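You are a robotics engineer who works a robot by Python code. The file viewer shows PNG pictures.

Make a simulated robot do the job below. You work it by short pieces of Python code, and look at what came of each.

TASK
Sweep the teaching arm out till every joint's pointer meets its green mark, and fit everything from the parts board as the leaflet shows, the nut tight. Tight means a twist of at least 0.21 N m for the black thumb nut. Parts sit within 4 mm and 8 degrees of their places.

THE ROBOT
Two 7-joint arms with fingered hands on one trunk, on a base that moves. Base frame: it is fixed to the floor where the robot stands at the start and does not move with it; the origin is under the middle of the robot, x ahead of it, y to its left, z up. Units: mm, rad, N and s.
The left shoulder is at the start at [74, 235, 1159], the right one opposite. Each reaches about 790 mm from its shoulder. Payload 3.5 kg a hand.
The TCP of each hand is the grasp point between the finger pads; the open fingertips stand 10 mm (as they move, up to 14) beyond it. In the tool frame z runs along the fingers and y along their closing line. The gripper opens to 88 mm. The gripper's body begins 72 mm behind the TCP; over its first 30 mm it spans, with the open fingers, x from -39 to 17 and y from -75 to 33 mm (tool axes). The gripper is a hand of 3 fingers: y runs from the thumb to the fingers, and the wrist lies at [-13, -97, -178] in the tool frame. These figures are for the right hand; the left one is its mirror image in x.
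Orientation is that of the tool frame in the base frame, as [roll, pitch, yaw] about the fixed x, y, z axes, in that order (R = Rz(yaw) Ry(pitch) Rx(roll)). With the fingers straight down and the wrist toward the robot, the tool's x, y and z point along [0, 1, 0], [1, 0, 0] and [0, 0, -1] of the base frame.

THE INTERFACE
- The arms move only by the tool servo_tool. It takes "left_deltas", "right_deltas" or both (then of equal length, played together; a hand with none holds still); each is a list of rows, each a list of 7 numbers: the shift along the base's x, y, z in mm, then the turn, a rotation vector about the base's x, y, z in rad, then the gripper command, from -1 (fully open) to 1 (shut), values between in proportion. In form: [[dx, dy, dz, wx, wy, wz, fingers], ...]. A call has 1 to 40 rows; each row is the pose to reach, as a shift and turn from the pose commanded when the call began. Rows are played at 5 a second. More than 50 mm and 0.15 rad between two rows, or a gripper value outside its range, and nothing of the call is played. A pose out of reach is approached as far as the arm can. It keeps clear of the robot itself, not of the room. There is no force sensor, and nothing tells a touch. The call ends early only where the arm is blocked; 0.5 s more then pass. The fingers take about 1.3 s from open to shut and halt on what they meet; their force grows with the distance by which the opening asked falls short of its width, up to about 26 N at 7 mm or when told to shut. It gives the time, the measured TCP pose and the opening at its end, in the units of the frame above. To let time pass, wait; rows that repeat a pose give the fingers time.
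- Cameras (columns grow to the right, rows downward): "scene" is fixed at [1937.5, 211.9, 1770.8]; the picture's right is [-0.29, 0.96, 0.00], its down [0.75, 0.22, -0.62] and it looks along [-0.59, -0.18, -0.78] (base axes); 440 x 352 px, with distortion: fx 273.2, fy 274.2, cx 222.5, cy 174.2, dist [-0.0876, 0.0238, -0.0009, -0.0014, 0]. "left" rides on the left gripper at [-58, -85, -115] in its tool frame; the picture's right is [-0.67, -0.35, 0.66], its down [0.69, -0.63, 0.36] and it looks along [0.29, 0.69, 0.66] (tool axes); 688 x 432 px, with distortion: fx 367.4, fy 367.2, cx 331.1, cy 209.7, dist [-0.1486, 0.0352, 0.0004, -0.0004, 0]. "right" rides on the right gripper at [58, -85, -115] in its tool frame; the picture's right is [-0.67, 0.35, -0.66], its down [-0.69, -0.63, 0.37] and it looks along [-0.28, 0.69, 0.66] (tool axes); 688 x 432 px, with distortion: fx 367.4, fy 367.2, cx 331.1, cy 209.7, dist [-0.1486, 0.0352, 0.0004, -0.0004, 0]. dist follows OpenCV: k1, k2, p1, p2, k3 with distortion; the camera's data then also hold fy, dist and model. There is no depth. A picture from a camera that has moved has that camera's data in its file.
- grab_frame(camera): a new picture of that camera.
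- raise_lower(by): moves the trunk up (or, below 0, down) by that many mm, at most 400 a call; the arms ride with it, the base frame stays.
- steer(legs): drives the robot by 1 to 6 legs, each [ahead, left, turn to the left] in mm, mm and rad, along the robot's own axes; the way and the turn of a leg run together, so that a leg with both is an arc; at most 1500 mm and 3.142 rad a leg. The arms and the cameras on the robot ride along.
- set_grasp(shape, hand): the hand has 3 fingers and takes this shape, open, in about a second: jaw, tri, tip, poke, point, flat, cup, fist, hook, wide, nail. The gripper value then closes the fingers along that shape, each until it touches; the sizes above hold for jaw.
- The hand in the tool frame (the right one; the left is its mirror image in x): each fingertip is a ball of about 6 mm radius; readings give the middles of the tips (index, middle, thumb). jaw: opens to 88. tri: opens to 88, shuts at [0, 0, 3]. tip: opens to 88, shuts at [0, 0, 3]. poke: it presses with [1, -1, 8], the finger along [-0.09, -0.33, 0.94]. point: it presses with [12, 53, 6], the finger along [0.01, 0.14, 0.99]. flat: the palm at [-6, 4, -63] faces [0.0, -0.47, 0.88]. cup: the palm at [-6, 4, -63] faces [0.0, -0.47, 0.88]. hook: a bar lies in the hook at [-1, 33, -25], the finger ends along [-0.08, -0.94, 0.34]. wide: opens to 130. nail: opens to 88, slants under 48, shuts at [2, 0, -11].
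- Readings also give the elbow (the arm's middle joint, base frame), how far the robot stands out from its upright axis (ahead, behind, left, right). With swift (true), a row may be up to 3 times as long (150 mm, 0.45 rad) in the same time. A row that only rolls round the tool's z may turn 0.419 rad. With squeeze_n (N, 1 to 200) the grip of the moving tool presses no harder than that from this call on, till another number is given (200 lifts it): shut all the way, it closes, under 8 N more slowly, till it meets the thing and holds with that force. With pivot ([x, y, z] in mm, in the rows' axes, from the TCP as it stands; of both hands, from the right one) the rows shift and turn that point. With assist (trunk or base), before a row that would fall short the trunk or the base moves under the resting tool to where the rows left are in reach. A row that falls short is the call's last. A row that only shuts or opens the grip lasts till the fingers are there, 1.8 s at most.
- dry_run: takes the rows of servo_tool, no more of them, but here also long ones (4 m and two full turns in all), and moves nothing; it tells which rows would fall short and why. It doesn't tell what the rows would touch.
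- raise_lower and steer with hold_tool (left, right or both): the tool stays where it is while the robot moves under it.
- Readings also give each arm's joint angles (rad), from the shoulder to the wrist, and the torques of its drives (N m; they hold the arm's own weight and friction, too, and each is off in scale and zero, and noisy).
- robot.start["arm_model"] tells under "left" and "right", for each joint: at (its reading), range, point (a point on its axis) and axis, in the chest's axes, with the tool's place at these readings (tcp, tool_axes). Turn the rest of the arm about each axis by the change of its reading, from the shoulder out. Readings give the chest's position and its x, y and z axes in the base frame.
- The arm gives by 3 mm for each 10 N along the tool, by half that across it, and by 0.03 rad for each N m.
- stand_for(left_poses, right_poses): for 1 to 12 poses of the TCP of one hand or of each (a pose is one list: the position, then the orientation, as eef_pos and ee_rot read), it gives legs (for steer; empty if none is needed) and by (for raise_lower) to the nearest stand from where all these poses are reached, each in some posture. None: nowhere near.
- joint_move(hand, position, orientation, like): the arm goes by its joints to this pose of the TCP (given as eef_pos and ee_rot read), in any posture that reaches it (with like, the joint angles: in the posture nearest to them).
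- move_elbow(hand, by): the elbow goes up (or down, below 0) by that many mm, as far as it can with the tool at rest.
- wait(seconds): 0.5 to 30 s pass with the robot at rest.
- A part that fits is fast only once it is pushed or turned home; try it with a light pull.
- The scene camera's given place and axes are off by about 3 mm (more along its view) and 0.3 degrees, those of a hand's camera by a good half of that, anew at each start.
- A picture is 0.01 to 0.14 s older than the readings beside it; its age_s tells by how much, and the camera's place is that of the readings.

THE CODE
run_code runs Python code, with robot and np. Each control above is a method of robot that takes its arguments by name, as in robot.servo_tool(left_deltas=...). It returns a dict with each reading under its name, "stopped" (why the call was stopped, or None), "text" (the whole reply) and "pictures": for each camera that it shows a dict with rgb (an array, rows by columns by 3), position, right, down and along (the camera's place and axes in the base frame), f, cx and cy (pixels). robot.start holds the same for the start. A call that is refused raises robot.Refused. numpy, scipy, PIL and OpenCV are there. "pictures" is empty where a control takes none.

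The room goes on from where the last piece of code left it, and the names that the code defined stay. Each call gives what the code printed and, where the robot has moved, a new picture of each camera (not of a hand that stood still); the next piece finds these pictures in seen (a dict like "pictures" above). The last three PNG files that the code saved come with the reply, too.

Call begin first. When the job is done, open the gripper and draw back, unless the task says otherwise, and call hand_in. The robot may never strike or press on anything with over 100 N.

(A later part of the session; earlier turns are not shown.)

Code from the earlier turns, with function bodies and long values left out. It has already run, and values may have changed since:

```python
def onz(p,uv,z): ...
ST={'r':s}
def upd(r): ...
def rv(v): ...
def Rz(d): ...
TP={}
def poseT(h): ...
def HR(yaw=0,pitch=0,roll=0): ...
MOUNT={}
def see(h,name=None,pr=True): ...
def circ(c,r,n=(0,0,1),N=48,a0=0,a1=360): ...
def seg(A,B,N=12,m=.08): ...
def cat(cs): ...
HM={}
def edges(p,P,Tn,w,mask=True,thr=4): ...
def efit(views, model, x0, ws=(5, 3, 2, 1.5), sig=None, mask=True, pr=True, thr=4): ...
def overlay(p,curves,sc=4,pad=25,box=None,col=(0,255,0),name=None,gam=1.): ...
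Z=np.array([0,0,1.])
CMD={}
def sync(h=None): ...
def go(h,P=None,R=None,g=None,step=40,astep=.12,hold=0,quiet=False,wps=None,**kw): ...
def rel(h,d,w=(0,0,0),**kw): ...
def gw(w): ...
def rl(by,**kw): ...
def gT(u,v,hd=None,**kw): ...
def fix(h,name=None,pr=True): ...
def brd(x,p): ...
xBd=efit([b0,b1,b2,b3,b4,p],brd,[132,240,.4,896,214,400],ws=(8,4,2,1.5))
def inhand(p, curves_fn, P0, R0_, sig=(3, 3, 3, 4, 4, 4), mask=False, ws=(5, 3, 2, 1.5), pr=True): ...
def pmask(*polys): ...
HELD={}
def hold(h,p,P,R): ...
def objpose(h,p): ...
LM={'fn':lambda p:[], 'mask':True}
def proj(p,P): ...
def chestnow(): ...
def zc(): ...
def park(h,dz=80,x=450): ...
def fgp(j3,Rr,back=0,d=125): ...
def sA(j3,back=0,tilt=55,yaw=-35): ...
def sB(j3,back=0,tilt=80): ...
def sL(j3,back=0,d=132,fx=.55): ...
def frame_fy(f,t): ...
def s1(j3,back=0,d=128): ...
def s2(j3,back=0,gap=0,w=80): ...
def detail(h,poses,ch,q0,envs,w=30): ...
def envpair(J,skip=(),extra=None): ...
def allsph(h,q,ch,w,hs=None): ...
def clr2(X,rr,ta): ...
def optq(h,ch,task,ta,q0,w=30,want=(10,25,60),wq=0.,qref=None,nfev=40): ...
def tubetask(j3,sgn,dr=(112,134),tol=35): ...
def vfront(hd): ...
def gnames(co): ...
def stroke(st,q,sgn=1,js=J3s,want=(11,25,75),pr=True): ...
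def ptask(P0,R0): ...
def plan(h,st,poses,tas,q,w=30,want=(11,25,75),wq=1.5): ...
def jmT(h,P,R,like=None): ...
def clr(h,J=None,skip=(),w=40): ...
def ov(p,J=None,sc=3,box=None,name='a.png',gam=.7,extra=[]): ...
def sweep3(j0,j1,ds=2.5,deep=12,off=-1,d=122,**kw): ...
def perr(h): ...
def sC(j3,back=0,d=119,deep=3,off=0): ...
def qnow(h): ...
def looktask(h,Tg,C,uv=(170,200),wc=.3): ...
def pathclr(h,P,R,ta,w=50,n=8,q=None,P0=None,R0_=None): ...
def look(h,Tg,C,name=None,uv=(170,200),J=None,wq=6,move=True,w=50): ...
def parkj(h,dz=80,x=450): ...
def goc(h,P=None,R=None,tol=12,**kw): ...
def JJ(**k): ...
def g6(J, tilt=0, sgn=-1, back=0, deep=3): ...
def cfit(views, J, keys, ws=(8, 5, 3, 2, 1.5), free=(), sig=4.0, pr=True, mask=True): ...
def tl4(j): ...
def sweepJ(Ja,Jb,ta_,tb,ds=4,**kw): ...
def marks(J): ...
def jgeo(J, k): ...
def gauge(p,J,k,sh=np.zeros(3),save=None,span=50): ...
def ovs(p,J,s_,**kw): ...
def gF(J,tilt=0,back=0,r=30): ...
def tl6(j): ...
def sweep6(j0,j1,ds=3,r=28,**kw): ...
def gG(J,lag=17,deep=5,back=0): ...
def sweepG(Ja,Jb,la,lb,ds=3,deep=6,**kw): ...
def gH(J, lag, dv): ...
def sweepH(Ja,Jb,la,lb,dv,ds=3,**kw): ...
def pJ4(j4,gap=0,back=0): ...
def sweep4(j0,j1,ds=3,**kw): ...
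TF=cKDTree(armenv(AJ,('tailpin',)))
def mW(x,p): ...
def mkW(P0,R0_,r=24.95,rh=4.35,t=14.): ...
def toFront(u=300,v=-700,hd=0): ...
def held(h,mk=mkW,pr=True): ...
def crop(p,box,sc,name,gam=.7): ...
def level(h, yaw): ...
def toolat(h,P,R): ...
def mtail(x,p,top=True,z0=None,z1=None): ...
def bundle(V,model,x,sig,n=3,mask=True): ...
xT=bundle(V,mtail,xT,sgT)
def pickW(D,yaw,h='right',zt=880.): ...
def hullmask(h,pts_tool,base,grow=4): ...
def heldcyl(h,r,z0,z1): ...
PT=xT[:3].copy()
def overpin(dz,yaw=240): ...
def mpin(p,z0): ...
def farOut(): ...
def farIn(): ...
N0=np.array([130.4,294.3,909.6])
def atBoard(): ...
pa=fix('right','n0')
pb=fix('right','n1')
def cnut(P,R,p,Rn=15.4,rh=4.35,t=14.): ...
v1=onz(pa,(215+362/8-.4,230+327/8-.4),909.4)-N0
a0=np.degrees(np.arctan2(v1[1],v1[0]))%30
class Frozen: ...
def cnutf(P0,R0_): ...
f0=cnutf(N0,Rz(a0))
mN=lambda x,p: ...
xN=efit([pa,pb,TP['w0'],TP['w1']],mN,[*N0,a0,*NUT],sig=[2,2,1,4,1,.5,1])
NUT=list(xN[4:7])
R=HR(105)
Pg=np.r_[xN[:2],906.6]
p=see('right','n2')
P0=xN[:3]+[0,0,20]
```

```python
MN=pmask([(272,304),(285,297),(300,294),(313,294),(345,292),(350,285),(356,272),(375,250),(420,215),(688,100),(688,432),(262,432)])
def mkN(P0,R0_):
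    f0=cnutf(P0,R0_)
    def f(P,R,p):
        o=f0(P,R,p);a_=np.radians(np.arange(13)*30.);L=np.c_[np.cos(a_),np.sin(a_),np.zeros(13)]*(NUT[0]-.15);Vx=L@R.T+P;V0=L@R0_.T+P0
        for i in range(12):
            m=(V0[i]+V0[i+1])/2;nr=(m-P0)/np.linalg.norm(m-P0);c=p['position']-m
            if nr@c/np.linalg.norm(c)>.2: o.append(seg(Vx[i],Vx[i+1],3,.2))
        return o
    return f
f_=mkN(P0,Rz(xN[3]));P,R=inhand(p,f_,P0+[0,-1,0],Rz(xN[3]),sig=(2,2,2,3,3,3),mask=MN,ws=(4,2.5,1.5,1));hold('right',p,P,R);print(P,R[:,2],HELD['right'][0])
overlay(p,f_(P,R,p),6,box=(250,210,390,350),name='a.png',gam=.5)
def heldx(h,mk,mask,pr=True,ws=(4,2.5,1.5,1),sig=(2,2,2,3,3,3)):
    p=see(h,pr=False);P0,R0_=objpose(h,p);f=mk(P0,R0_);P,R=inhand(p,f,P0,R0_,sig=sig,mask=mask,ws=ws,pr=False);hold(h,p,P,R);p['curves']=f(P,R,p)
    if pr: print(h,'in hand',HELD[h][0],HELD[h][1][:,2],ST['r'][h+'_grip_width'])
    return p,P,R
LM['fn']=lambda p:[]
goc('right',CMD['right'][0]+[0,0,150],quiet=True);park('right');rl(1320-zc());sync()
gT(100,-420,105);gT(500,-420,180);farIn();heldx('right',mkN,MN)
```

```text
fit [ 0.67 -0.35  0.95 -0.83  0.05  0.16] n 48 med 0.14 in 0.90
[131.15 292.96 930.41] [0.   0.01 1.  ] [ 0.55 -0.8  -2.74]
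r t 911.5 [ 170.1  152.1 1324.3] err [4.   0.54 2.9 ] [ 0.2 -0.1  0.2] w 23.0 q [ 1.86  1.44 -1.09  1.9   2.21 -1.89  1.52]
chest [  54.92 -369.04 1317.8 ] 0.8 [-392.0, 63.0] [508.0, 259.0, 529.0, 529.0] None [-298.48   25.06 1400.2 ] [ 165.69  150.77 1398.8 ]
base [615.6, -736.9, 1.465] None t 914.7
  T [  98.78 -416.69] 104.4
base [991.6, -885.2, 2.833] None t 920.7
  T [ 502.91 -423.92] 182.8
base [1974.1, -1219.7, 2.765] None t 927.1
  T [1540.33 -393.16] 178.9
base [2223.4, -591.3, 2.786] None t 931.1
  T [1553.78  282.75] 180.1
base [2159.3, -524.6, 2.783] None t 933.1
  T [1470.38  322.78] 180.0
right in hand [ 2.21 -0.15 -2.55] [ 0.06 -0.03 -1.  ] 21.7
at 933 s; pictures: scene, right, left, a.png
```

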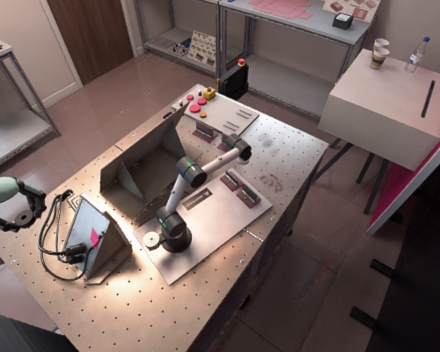

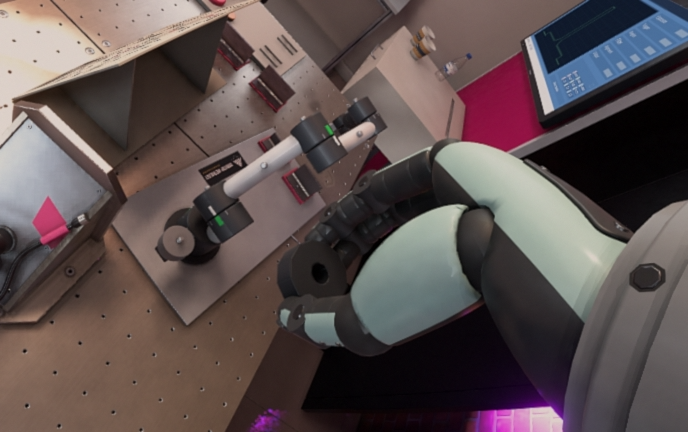

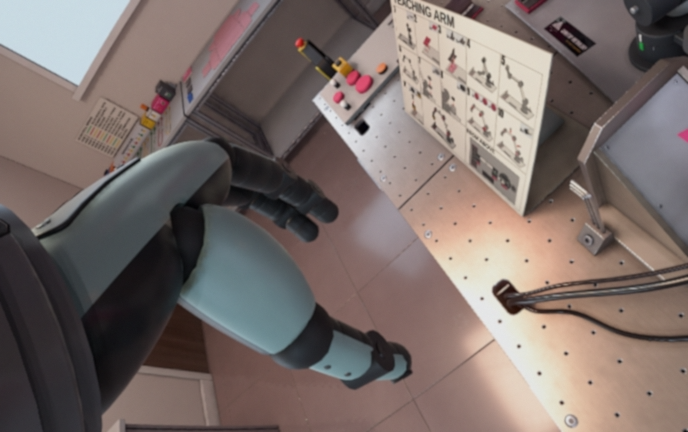

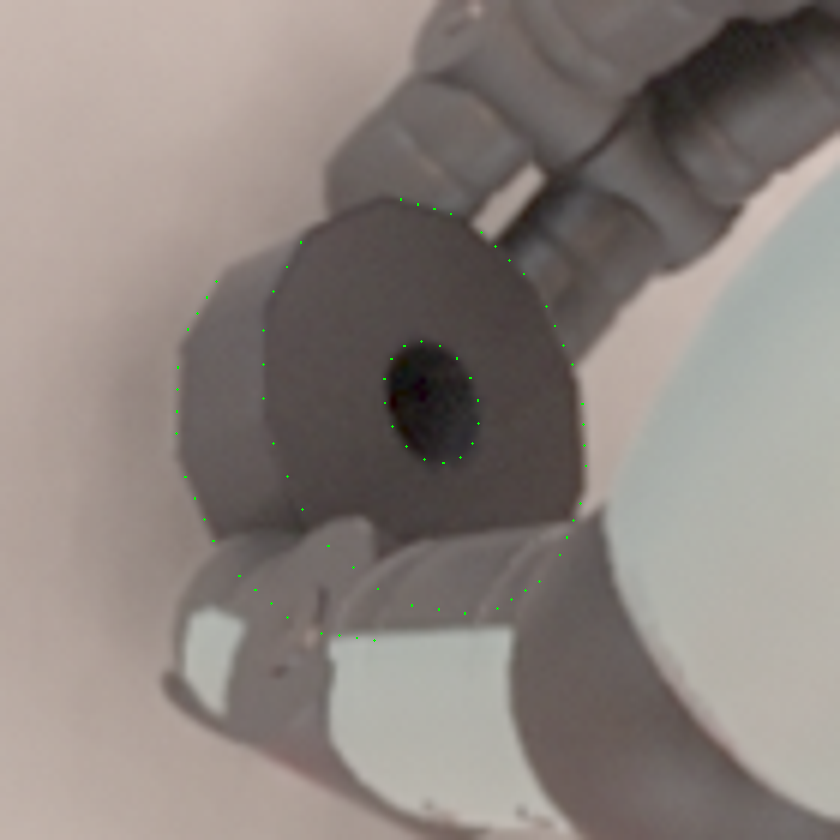

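```python
goc('right',(960,600,1270),HR(230),quiet=True);rl(1170-zc());sync()
ch=chestnow();q=qnow('right')
for yaw in(270,255,240,210,190,175,160,145):
    P=np.r_[PT[:2],999];o=optq('right',ch,ptask(P,HR(yaw)),TF,q,w=44,want=(5,20,50),wq=1,nfev=15);q=o['q'];print('  ',yaw,'t%.1f'%o['t'],o['env'],o['arm'],q)
heldx('right',mkN,MN)
def overN(dz,yaw=252): return toolat('right',PT+[0,0,14+dz],level('right',yaw))
goc('right',*overN(55),quiet=True)
MK=hullmask('right',heldcyl('right',15,0,-14),HM['right']);LM['mask']=MK
def mpin2(p): return mtail(xT,p,z0=986)[2:3]+mtail(xT,p,z0=986)[5:]
LM['fn']=mpin2;p=fix('right');xW2=efit([p],mW,[839.3,539.6,988,24.95,4.35,14],sig=[.4,.4,.4,.05,.1,.1],mask=MK,ws=(3,2,1.5));overlay(p,mW(xW2,p)[:1]+mpin2(p),6,name='b.png',gam=.6)
```

```text
chest [1463.64  322.82 1169.4 ] 6.9 [-244.0, 211.0] [555.0, 262.0, 537.0, 561.0] None [1025.71   83.5  1255.  ] [ 956.73  601.23 1122.1 ]
   270 t0.0 (44, 142) (27, 35) [ 1.47  0.68 -0.91  0.56  2.51 -1.89 -0.8 ]
   255 t0.0 (50, 145) (26, 33) [ 1.38  0.83 -0.92  0.89  2.37 -1.6  -0.57]
   240 t0.0 (57, 137) (18, 32) [ 1.34  0.93 -0.96  1.11  2.19 -1.36 -0.3 ]
   210 t0.0 (63, 112) (7, 31) [ 1.35  1.03 -1.06  1.4   1.75 -1.15  0.45]
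   190 t0.2 (33, 92) (4, 31) [ 1.46  1.06 -1.25  1.5   1.54 -1.17  1.02]
   175 t0.4 (14, 76) (4, 33) [ 1.49  1.02 -1.27  1.53  1.46 -1.34  1.42]
   160 t0.8 (5, 61) (4, 34) [ 1.52  0.96 -1.29  1.51  1.46 -1.56  1.77]
   145 t0.9 (5, 49) (5, 36) [ 1.56  0.89 -1.33  1.44  1.54 -1.76  2.09]
right in hand [ 2.71 -1.47 -4.34] [-0.02 -0.01 -1.  ] 21.4
loc n 4 32 tcp [ 830.2   538.   1065.52] d [-1.15 -0.34  0.29] [-0.04  0.05 -0.1 ]
fit [839.62 539.61 988.47  25.02   4.5   13.98] n 70 med 0.11 in 0.84
at 940 s; pictures: scene, right, left, b.png
```

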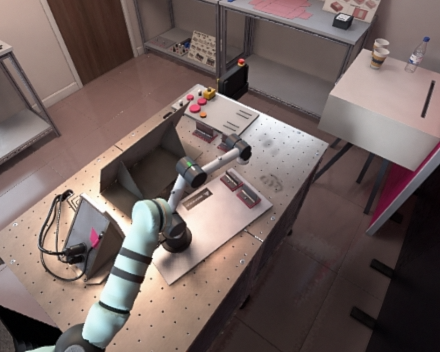

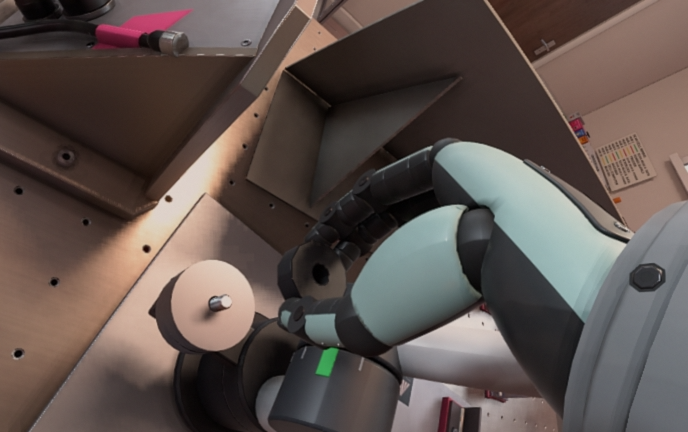

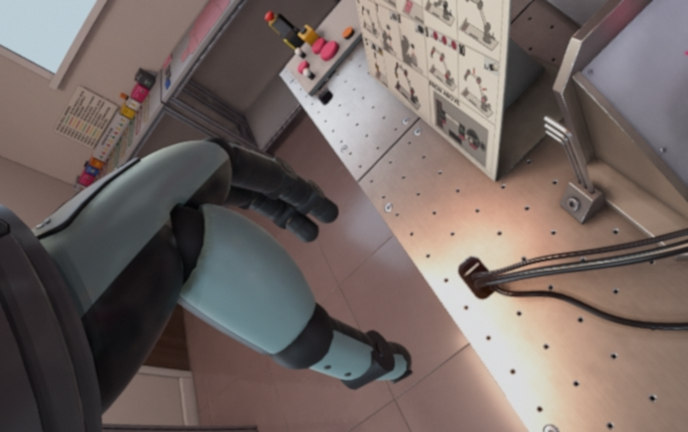

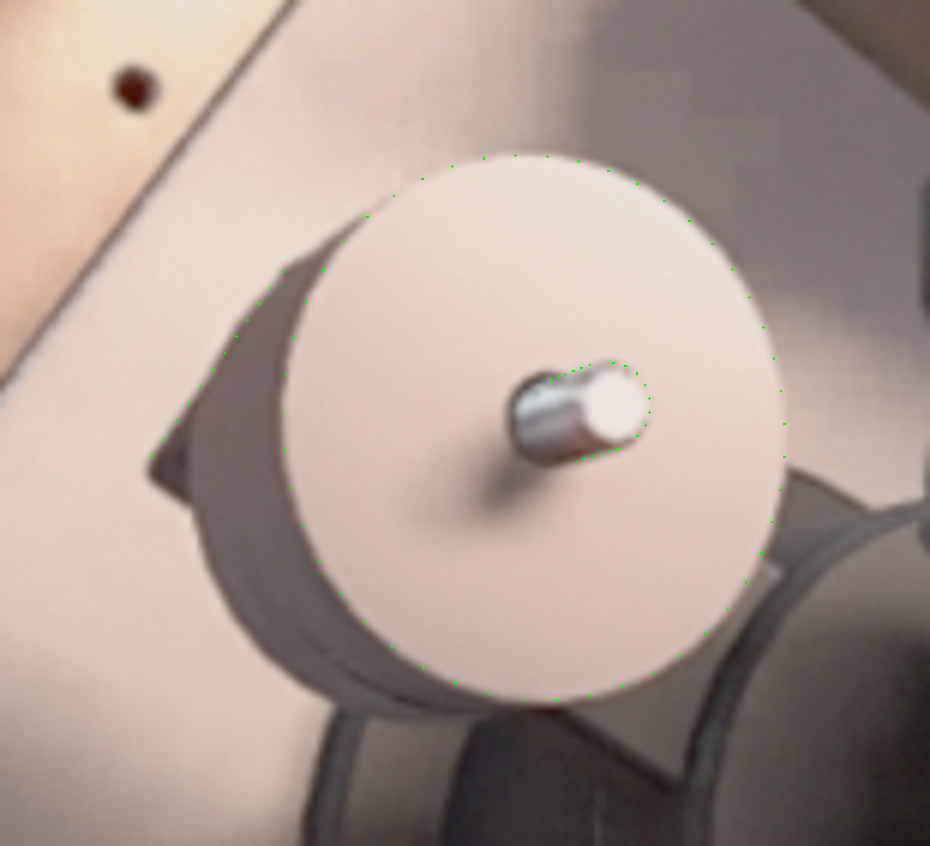

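```python
HELD['right']=(np.array([2.3,-.5,-2.8]),HELD['right'][1])
LM['fn']=lambda p:mpin2(p)+mW(xW2,p)[:1]
goc('right',*overN(9),step=15,hold=1)
p,P,R=heldx('right',mkN,MN);p,P,R=heldx('right',mkN,MN);print(P-PT-[0,0,14],R[:,2])
overlay(p,p['curves']+LM['fn'](p),6,box=(220,210,380,370),name='a.png',gam=.5)
```

```text
r t 941.4 [ 839.45  542.   1016.4 ] err [ 3.09  2.13 -3.57] [-0.   0.2  0.2] w 21.7 q [ 1.33  0.83 -0.74  0.98  2.21 -1.66 -0.43]
right in hand [ 2.06 -1.14 -3.53] [-0.04 -0.02 -1.  ] 21.7
right in hand [ 2.14 -1.26 -3.71] [-0.04 -0.01 -1.  ] 21.7
[1.16 1.68 6.5 ] [-0.01  0.01  1.  ]
at 941 s; pictures: scene, right, a.png
```

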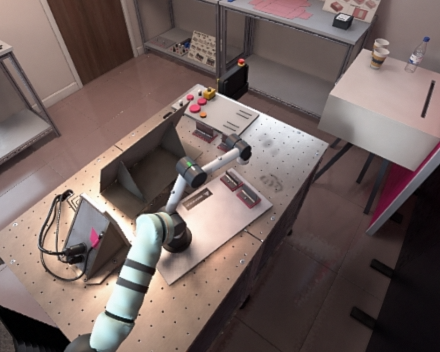

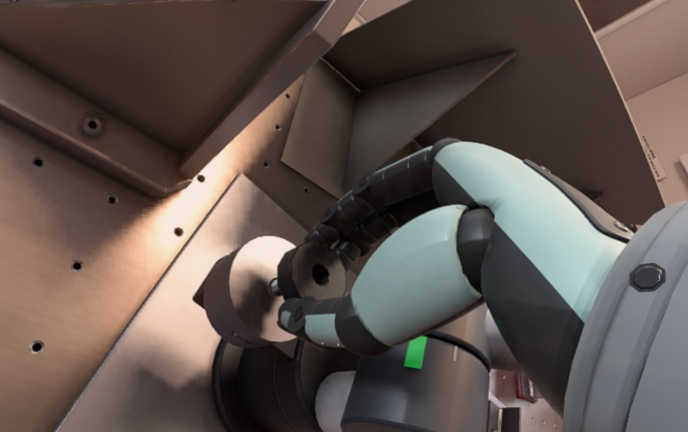

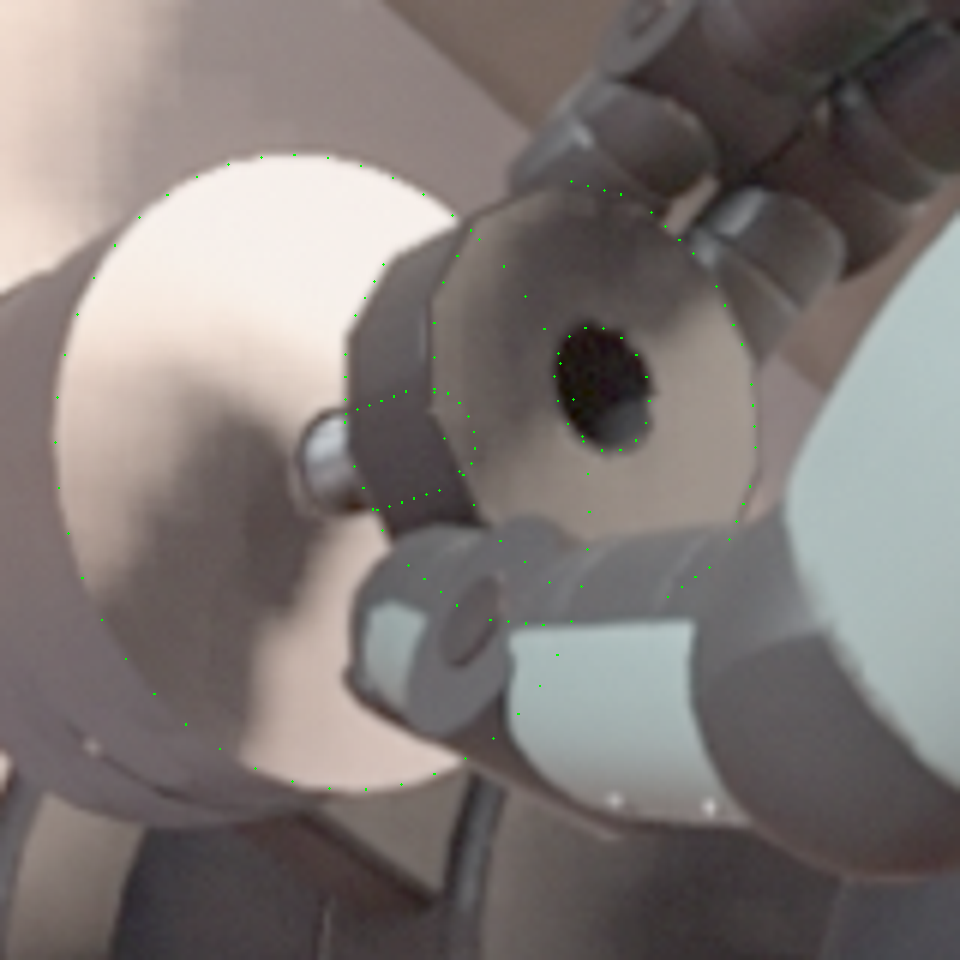

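```python
def measureZ(h,mk,mask,zt,sz=.15,ws=(3,2,1.5,1),pr=True):
    p=see(h,pr=False);Pt,Rt=p['ttrue'];t,Ro=HELD[h];d=t-MOUNT[h][0];t=t+d*(zt-t[2])/d[2];P0=Pt+Rt@t;R0_=Rt@Ro;f=mk(P0,R0_)
    m=lambda x,p:f(P0+Rt@x[:3],rv(np.radians(x[3:]))@R0_,p)
    x=efit([p],m,np.zeros(6),sig=[2,2,sz*.2,2,2,2],mask=mask,ws=ws,pr=False);P,R=P0+Rt@x[:3],rv(np.radians(x[3:]))@R0_
    hold(h,p,P,R);p['curves']=f(P,R,p)
    if pr: print('obj',P,R[:,2],'in hand',HELD[h][0])
    return p,P,R
def servo(h,meas,Pg,n=4,tol=.3,gain=.9,ax=Z,atol=1.):
    for i in range(n+1):
        p,P,R=meas();e=Pg-P;w=np.cross(R[:,2],ax);lat=e-ax*(e@ax);print('   off',-e,'tilt %.1f'%np.degrees(np.linalg.norm(w)))
        if (np.abs(lat).max()<tol and abs(e@ax)<1 and np.degrees(np.linalg.norm(w))<atol) or i==n: break
        if np.degrees(np.linalg.norm(w))<atol*.6: w=w*0
        Pt=p['ttrue'][0];go(h,CMD[h][0]+gain*e+(rv(w)-np.eye(3))@(Pt-P),rv(w)@CMD[h][1],hold=1,quiet=True)
    return p,P,R
mN_=lambda:measureZ('right',mkN,MN,-3.0)
p,P,R=servo('right',mN_,PT+[0,0,14+2.5],n=5)
overlay(p,p['curves']+LM['fn'](p),6,box=(220,210,380,370),name='a.png',gam=.5)
```

```text
obj [ 839.44  540.85 1019.49] [-0.01  0.02  1.  ] in hand [ 1.86 -0.7  -3.  ]
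   off [0.69 1.25 3.28] tilt 1.2
obj [ 838.99  539.12 1016.44] [-0.01 -0.02  1.  ] in hand [ 1.85 -0.09 -3.  ]
   off [ 0.23 -0.49  0.22] tilt 1.2
obj [ 839.54  538.88 1016.73] [0. 0. 1.] in hand [ 1.83 -0.04 -3.  ]
   off [ 0.79 -0.72  0.51] tilt 0.2
obj [ 837.95  540.39 1016.28] [0.01 0.01 1.  ] in hand [ 1.58 -0.13 -3.  ]
   off [-0.81  0.78  0.06] tilt 0.5
obj [ 838.54  539.18 1015.66] [0.01 0.   1.  ] in hand [ 1.6 -0.1 -3. ]
   off [-0.21 -0.42 -0.56] tilt 0.3
obj [ 839.24  539.56 1016.88] [0.   0.01 1.  ] in hand [ 1.59 -0.13 -3.  ]
   off [ 0.48 -0.05  0.66] tilt 0.6
at 944 s; pictures: scene, a.png
```

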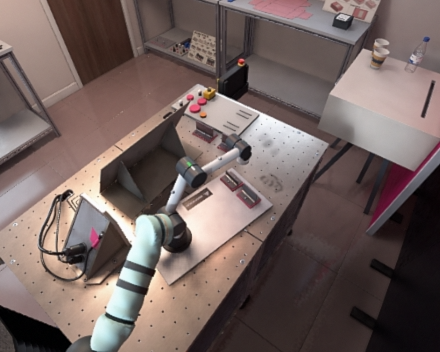

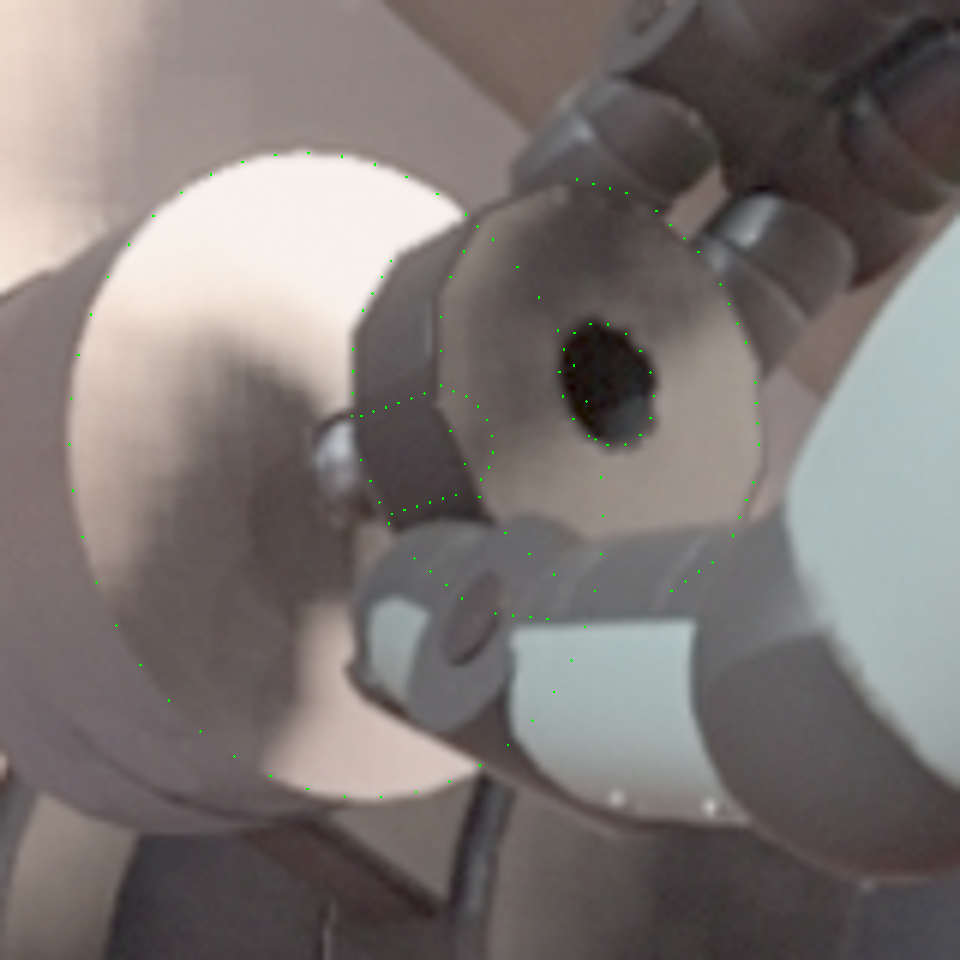

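```python
rel('right',(-.4,0,-2.5),hold=1,quiet=True);p,P,R=mN_();print(P-PT-[0,0,14],perr('right'))
for i in range(3):
    e=P-PT;rel('right',(-.5*e[0],-.5*e[1],-2),hold=1,quiet=True);p,P,R=mN_();print(P-PT-[0,0,14],poseT('right')[0]-CMD['right'][0],ST['r']['right_fingertips'])
overlay(p,p['curves']+LM['fn'](p),6,box=(220,210,380,370),name='a.png',gam=.5)
```

```text
obj [ 838.41  540.   1014.16] [0.   0.01 1.  ] in hand [ 1.59 -0.07 -3.  ]
[-0.35  0.39  0.44] [ 3.07  2.04 -3.84]
obj [ 838.37  539.57 1012.37] [-0.02  0.02  1.  ] in hand [ 1.5  -0.05 -3.  ]
[-0.39 -0.03 -1.35] [ 4.77  2.33 -2.34] [[7.2, 16.7, 3.1], [-8.5, 15.0, 3.1], [-0.4, -17.9, 2.9]]
obj [ 838.69  539.5  1009.96] [-0.01 -0.    1.  ] in hand [ 1.55 -0.16 -3.  ]
[-0.06 -0.11 -3.76] [ 3.25  0.75 -4.04] [[8.3, 15.5, 3.1], [-8.5, 15.0, 3.1], [-1.5, -18.2, 2.8]]
obj [ 838.89  540.24 1007.37] [-0.03  0.01  1.  ] in hand [ 1.04 -0.53 -3.  ]
[ 0.14  0.64 -6.35] [ 4.26  0.76 -4.64] [[8.3, 15.5, 3.1], [-8.5, 15.0, 3.1], [-1.5, -18.2, 2.8]]
at 946 s; pictures: scene, right, a.png
```

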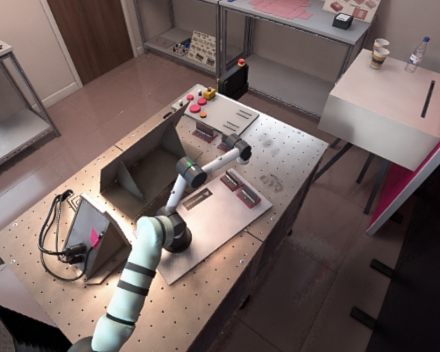

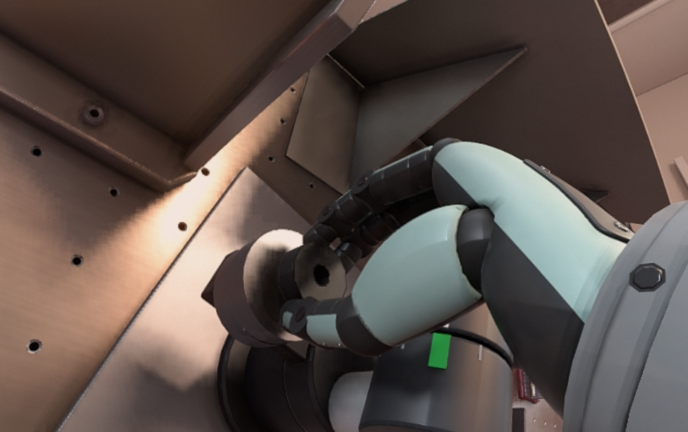

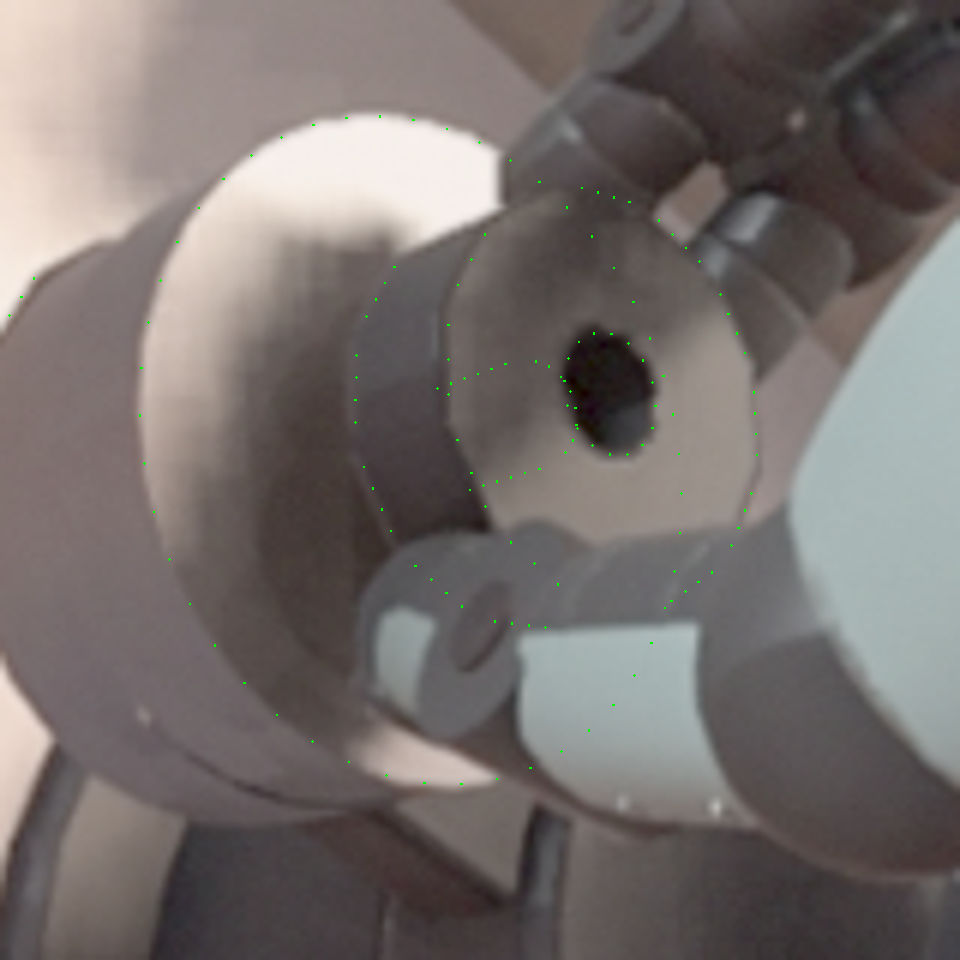

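```python
def nutz(pr=True):
    # nut known to be on the pin's axis: fit its height and turn only
    p=see('right',pr=False);P0,R0_=objpose('right',p);a0=np.degrees(np.arctan2(R0_[1,0],R0_[0,0]));P0=np.r_[PT[:2],P0[2]];f=mkN(P0,Rz(a0))
    x=efit([p],lambda x,p:f(x[:3],Rz(x[3]),p),[*P0,a0],sig=[.25,.25,2,4],mask=MN,ws=(4,2.5,1.5,1),pr=False);hold('right',p,x[:3],Rz(x[3]));p['curves']=f(x[:3],Rz(x[3]),p)
    if pr: print('nut',x,'in hand',HELD['right'][0],'tcp z %.1f cmd %.1f'%(p['ttrue'][0][2],CMD['right'][0][2]))
    return p,x
p,x=nutz()
rel('right',(0,0,-1.5),hold=1,quiet=True);p,x=nutz()
overlay(p,p['curves']+LM['fn'](p),6,box=(220,210,380,370),name='a.png',gam=.5)
```

```text
nut [ 838.44  539.82 1006.78  179.36] in hand [ 0.75  0.01 -2.43] tcp z 1004.4 cmd 1008.3
nut [ 838.34  539.84 1006.63  179.79] in hand [ 0.37  0.18 -2.52] tcp z 1004.1 cmd 1006.8
at 947 s; pictures: scene, a.png
```

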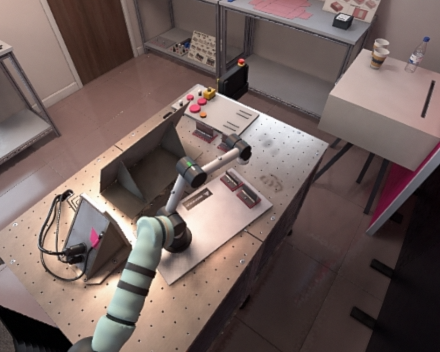

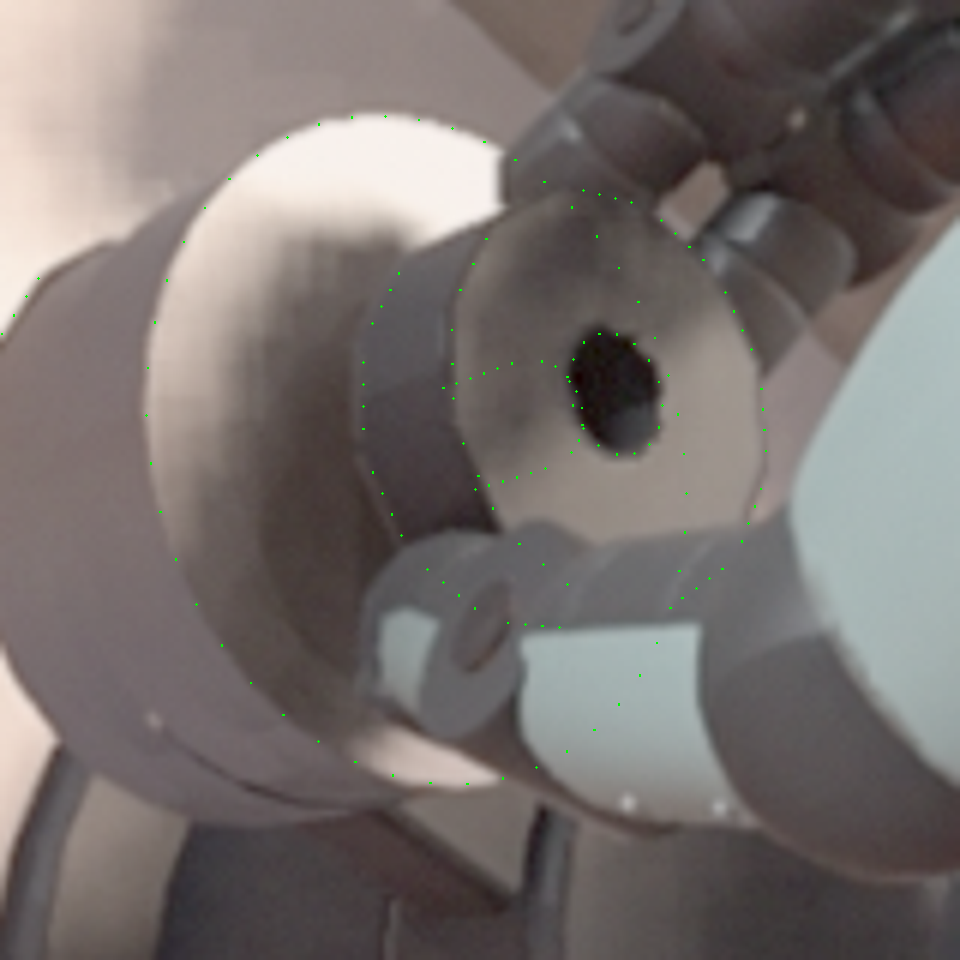

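```python
def yawof(R): return np.degrees(np.arctan2(R[1,1],R[0,1]))%360
def turn(deg,dz=0.,dstep=6):
    P0,R0_=CMD['right'];C=P0+R0_@HELD['right'][0];n=int(np.ceil(abs(deg)/dstep));wps=[]
    for i in range(1,n+1):
        Rr=Rz(deg*i/n);wps.append((C+Rr@(P0-C)+[0,0,dz*i/n],Rr@R0_,None))
    return go('right',wps=wps,astep=.14,quiet=True)
print(yawof(CMD['right'][1]))
turn(-33,-.2);p,x=nutz();turn(-33,-.2);p,x=nutz();print(ST['r']['right_fingertips'],yawof(poseT('right')[1]));clr('right',w=22)
overlay(p,p['curves']+LM['fn'](p),6,box=(220,210,380,370),name='a.png',gam=.5)
```

```text
251.98015283610417
nut [ 838.8   539.98 1007.08  146.83] in hand [ 1.44 -0.42 -3.7 ] tcp z 1003.4 cmd 1006.6
nut [ 839.05  539.47 1007.24  115.17] in hand [ 1.39 -0.3  -3.66] tcp z 1003.6 cmd 1006.4
[[7.3, 16.1, 3.5], [-7.7, 15.4, 3.2], [-0.5, -17.8, 2.7]] 186.17302844555448
{'fing': (3, 'arm'), 'hand': (27, 'brk'), 'fore': (86, 'brk'), 'upper': (207, 'table')}
at 950 s; pictures: scene, right, a.png
```

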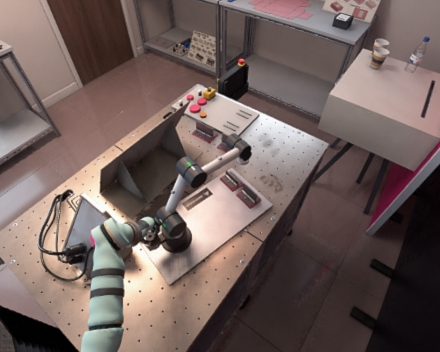

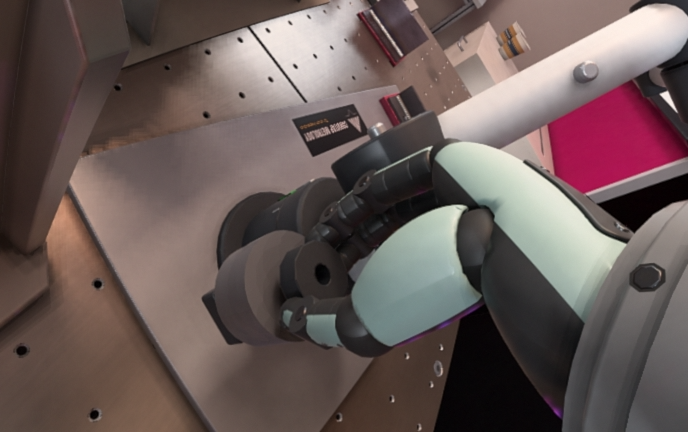

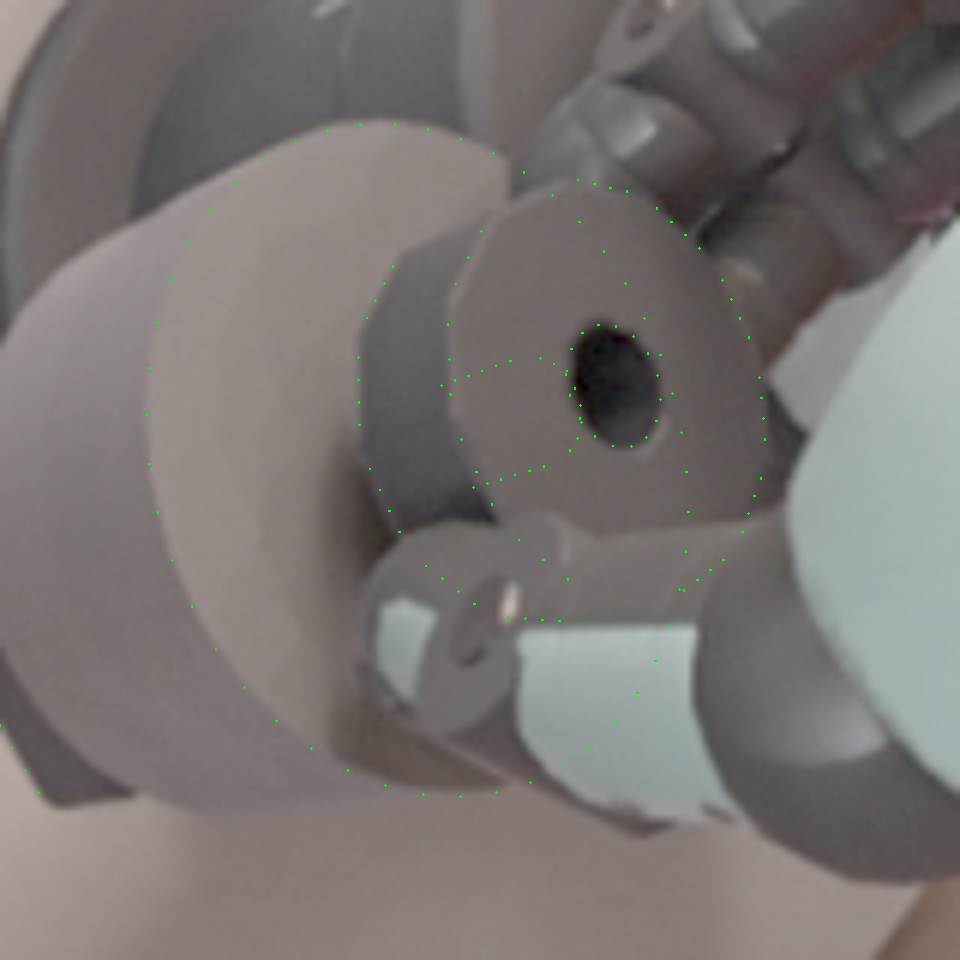

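```python
NS={'z':1006.9,'a':115.2,'tot':66.}
def nutfree(pr=True):
    p=see('right',pr=False);best=None
    for da in(0,-10,10):
        P0=np.r_[PT[:2],NS['z']];a0=NS['a']+da;f=mkN(P0,Rz(a0));m=lambda x,p:f(x[:3],Rz(x[3]),p)
        x=efit([p],m,[*P0,a0],sig=[.15,.15,2,5],mask=MNO,ws=(4,2.5,1.5,1),pr=False)
        Pp,Tn=cat(m(x,p));t,nn,ok=edges(p,Pp,Tn,1.5,MNO);e=np.abs(((proj(p,Pp)-t)*nn).sum(1));sc=np.where(ok,np.minimum(e,1),1).mean()
        if best is None or sc<best[0]: best=(sc,x,m(x,p))
    sc,x,cv=best;p['curves']=cv
    if pr: print('nut',x,'turn slip %.1f'%((x[3]-NS['a']+15)%30-15),'sc %.2f'%sc)
    NS['z'],NS['a']=x[2],x[3];return p,x
MNO=pmask([(262,322),(280,312),(300,310),(335,308),(347,298),(356,272),(375,250),(420,215),(688,100),(688,432),(262,432)])
def regrip(yaw=254,sq=12,dz=3.3):
    go('right',g=gw(39),quiet=True,hold=2)
    P0,R0_=CMD['right'];y0=yawof(R0_);n=int(np.ceil(abs(yaw-y0)/12))
    go('right',wps=[(P0,HR(y0+(yaw-y0)*i/n),None) for i in range(1,n+1)],astep=.15,quiet=True,hold=1)
    p,x=nutfree();Pg=np.r_[PT[:2],x[2]-dz];e=Pg-p['ttrue'][0]
    if np.abs(e).max()>.6: go('right',CMD['right'][0]+e*.9,hold=1,quiet=True)
    go('right',g=1,squeeze_n=sq,quiet=True);HELD['right']=(np.array([0,0,-dz]),CMD['right'][1].T@Rz(x[3]));return p,x,e
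def stroke(deg=68,**kw):
    p,x,e=regrip(**kw);turn(-deg,-.8);NS['a']-=deg;NS['tot']+=deg;print('  recentre',e,'tips',ST['r']['right_fingertips'],'tot',NS['tot']);return p
for i in range(3): p=stroke()
overlay(p,p['curves']+LM['fn'](p),6,box=(220,210,380,370),name='a.png',gam=.5)
```

```text
nut [ 838.59  539.63 1006.56  113.72] turn slip -1.5 sc 0.53
  recentre [ 1.1  -0.16  0.03] tips [[6.5, 16.2, 3.2], [-7.5, 16.8, 3.6], [-0.1, -17.3, 1.9]] tot 134.0
nut [ 838.64  539.57 1006.27   46.9 ] turn slip 1.2 sc 0.60
  recentre [-0.72  0.57  1.09] tips [[7.8, 16.5, 3.6], [-7.1, 16.2, 2.7], [0.4, -18.0, 2.2]] tot 202.0
nut [ 838.69  539.4  1005.86  -16.95] turn slip 4.2 sc 0.54
  recentre [-0.65 -0.84 -0.74] tips [[7.3, 14.2, 3.4], [-8.5, 16.1, 4.1], [0.0, -18.5, 2.1]] tot 270.0
at 978 s; pictures: scene, a.png
```

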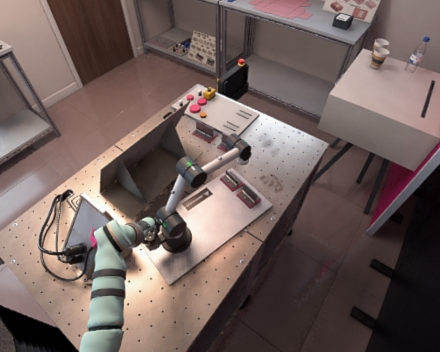

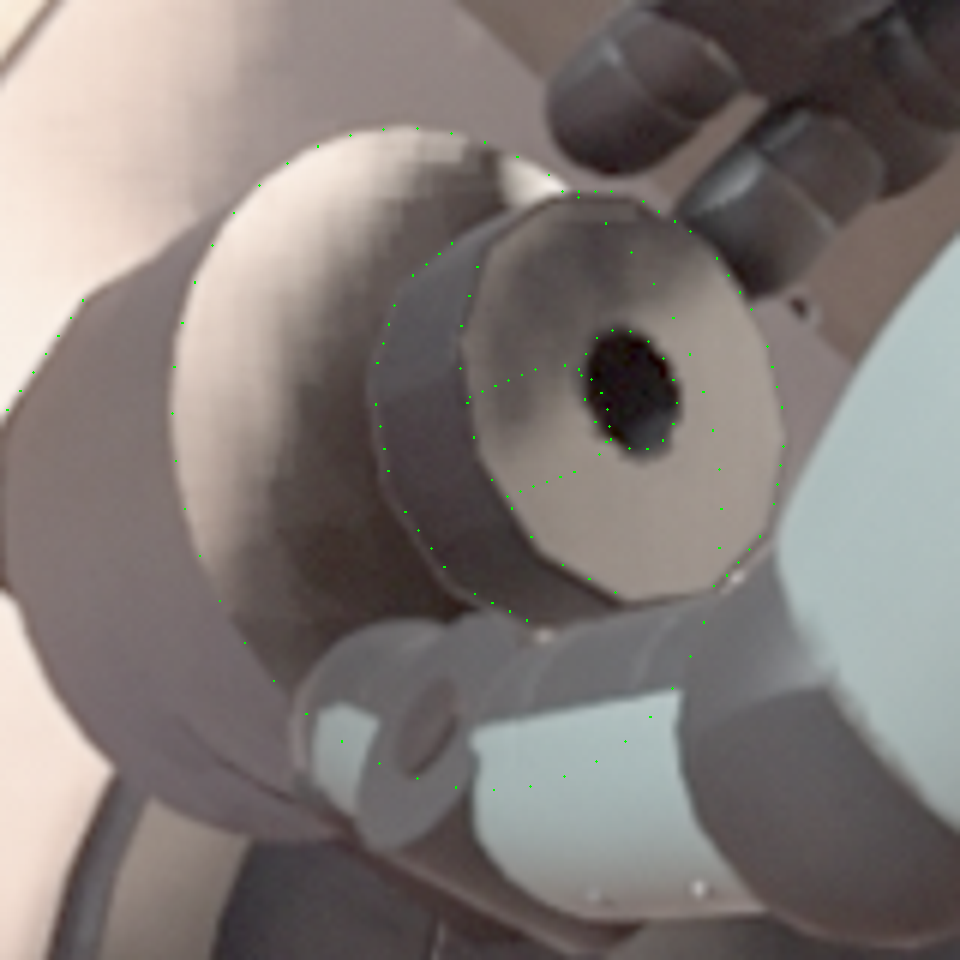

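```python
def taus(h='right',n=4):
    o=[]
    for i in range(n): o.append(upd(robot.grab_frame(camera='scene'))[h+'_joint torques'])
    return np.mean(o,0),np.std(o,0)
LOG=[]
def stroke2(deg=68,**kw):
    p=stroke(deg,**kw);t,s=taus();a_exp=NS['a'];P0,R0_=poseT('right');HELD['right']=(HELD['right'][0],R0_.T@Rz(a_exp));pp,x=nutz(False);lag=(x[3]-a_exp+15)%30-15
    LOG.append((NS['tot'],t,qnow('right')));print('   lag %.1f z %.2f'%(lag,x[2]),'tau',t[4:],'sd',s[4:],'yaw err %.2f'%(yawof(P0 is None or R0_)-yawof(CMD['right'][1])));return pp,lag
for i in range(6):
    p,lag=stroke2()
    if abs(lag)>8 or NS['z']<1003.0: break
overlay(p,p['curves']+LM['fn'](p),6,box=(220,210,380,370),name='a.png',gam=.5)
```

```text
nut [ 838.58  539.66 1005.59  -86.1 ] turn slip -1.2 sc 0.58
  recentre [ 0.04 -0.05  0.65] tips [[6.8, 15.4, 3.7], [-7.4, 14.5, 2.7], [0.8, -18.9, 2.4]] tot 338.0
Traceback (most recent call last):
  File "code202", line 10, in <module>
    p,lag=stroke2()
          ~~~~~~~^^
  File "code202", line 7, in stroke2
    p=stroke(deg,**kw);t,s=taus();a_exp=NS['a'];P0,R0_=poseT('right');HELD['right']=(HELD['right'][0],R0_.T@Rz(a_exp));pp,x=nutz(False);lag=(x[3]-a_exp+15)%30-15
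                           ~~~~^^
  File "code202", line 3, in taus
    for i in range(n): o.append(upd(robot.grab_frame(camera='scene'))[h+'_joint torques'])
                                ~~~~~~~~~~~~~~~~~~~~~~~~~~~~~~~~~~~~~^^^^^^^^^^^^^^^^^^^^
KeyError: 'right_joint torques'
at 987 s; pictures: scene
```

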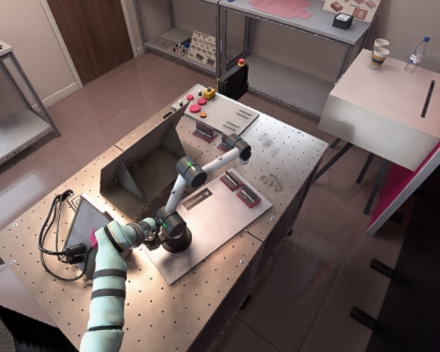

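```python
def taus(h='right',n=3):
    o=[upd(robot.wait(seconds=.5))[h+'_joint torques'] for i in range(n)]
    return np.mean(o,0),np.std(o,0)
for i in range(5):
    p,lag=stroke2()
    if abs(lag)>8 or NS['z']<1003.0: break
overlay(p,p['curves']+LM['fn'](p),6,box=(220,210,380,370),name='a.png',gam=.5)
```

```text
nut [ 838.53  539.7  1005.67 -153.33] turn slip 0.8 sc 0.60
  recentre [-0.06 -0.1   1.11] tips [[7.2, 14.9, 2.9], [-7.6, 16.0, 3.3], [0.3, -18.9, 1.6]] tot 406.0
   lag -0.8 z 1006.03 tau [-0.11  0.07  0.09] sd [0.04 0.02 0.01] yaw err 0.57
nut [ 838.77  539.36 1004.84 -221.69] turn slip -0.4 sc 0.58
  recentre [-0.11  0.66 -0.88] tips [[7.8, 16.6, 3.0], [-6.7, 14.6, 3.1], [1.1, -19.1, 2.2]] tot 474.0
   lag 0.5 z 1005.90 tau [0.11 0.26 0.11] sd [0.03 0.02 0.02] yaw err 0.22
nut [ 838.49  539.63 1005.01 -288.39] turn slip 1.3 sc 0.55
  recentre [ 0.53 -0.08  1.78] tips [[7.4, 15.6, 3.6], [-7.8, 16.9, 4.3], [-0.5, -18.4, 1.4]] tot 542.0
   lag 0.7 z 1005.62 tau [ 0.14 -0.69  0.02] sd [0.01 0.   0.02] yaw err 0.28
nut [ 838.59  539.63 1004.5  -352.21] turn slip 4.2 sc 0.58
  recentre [ 0.16 -0.87  1.24] tips [[6.6, 15.6, 3.6], [-6.8, 16.0, 3.1], [-0.2, -18.0, 2.1]] tot 610.0
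   lag -2.0 z 1005.19 tau [0.54 0.18 0.12] sd [0.   0.03 0.02] yaw err 0.33
nut [ 838.55  539.76 1004.83 -422.78] turn slip -2.6 sc 0.63
  recentre [0.12 0.98 0.25] tips [[7.4, 15.2, 2.8], [-7.0, 17.0, 3.1], [-0.7, -17.6, 3.3]] tot 678.0
   lag 3.3 z 1005.36 tau [-0.06 -0.41  0.02] sd [0.05 0.14 0.02] yaw err 0.57
at 1042 s; pictures: scene, a.png
```

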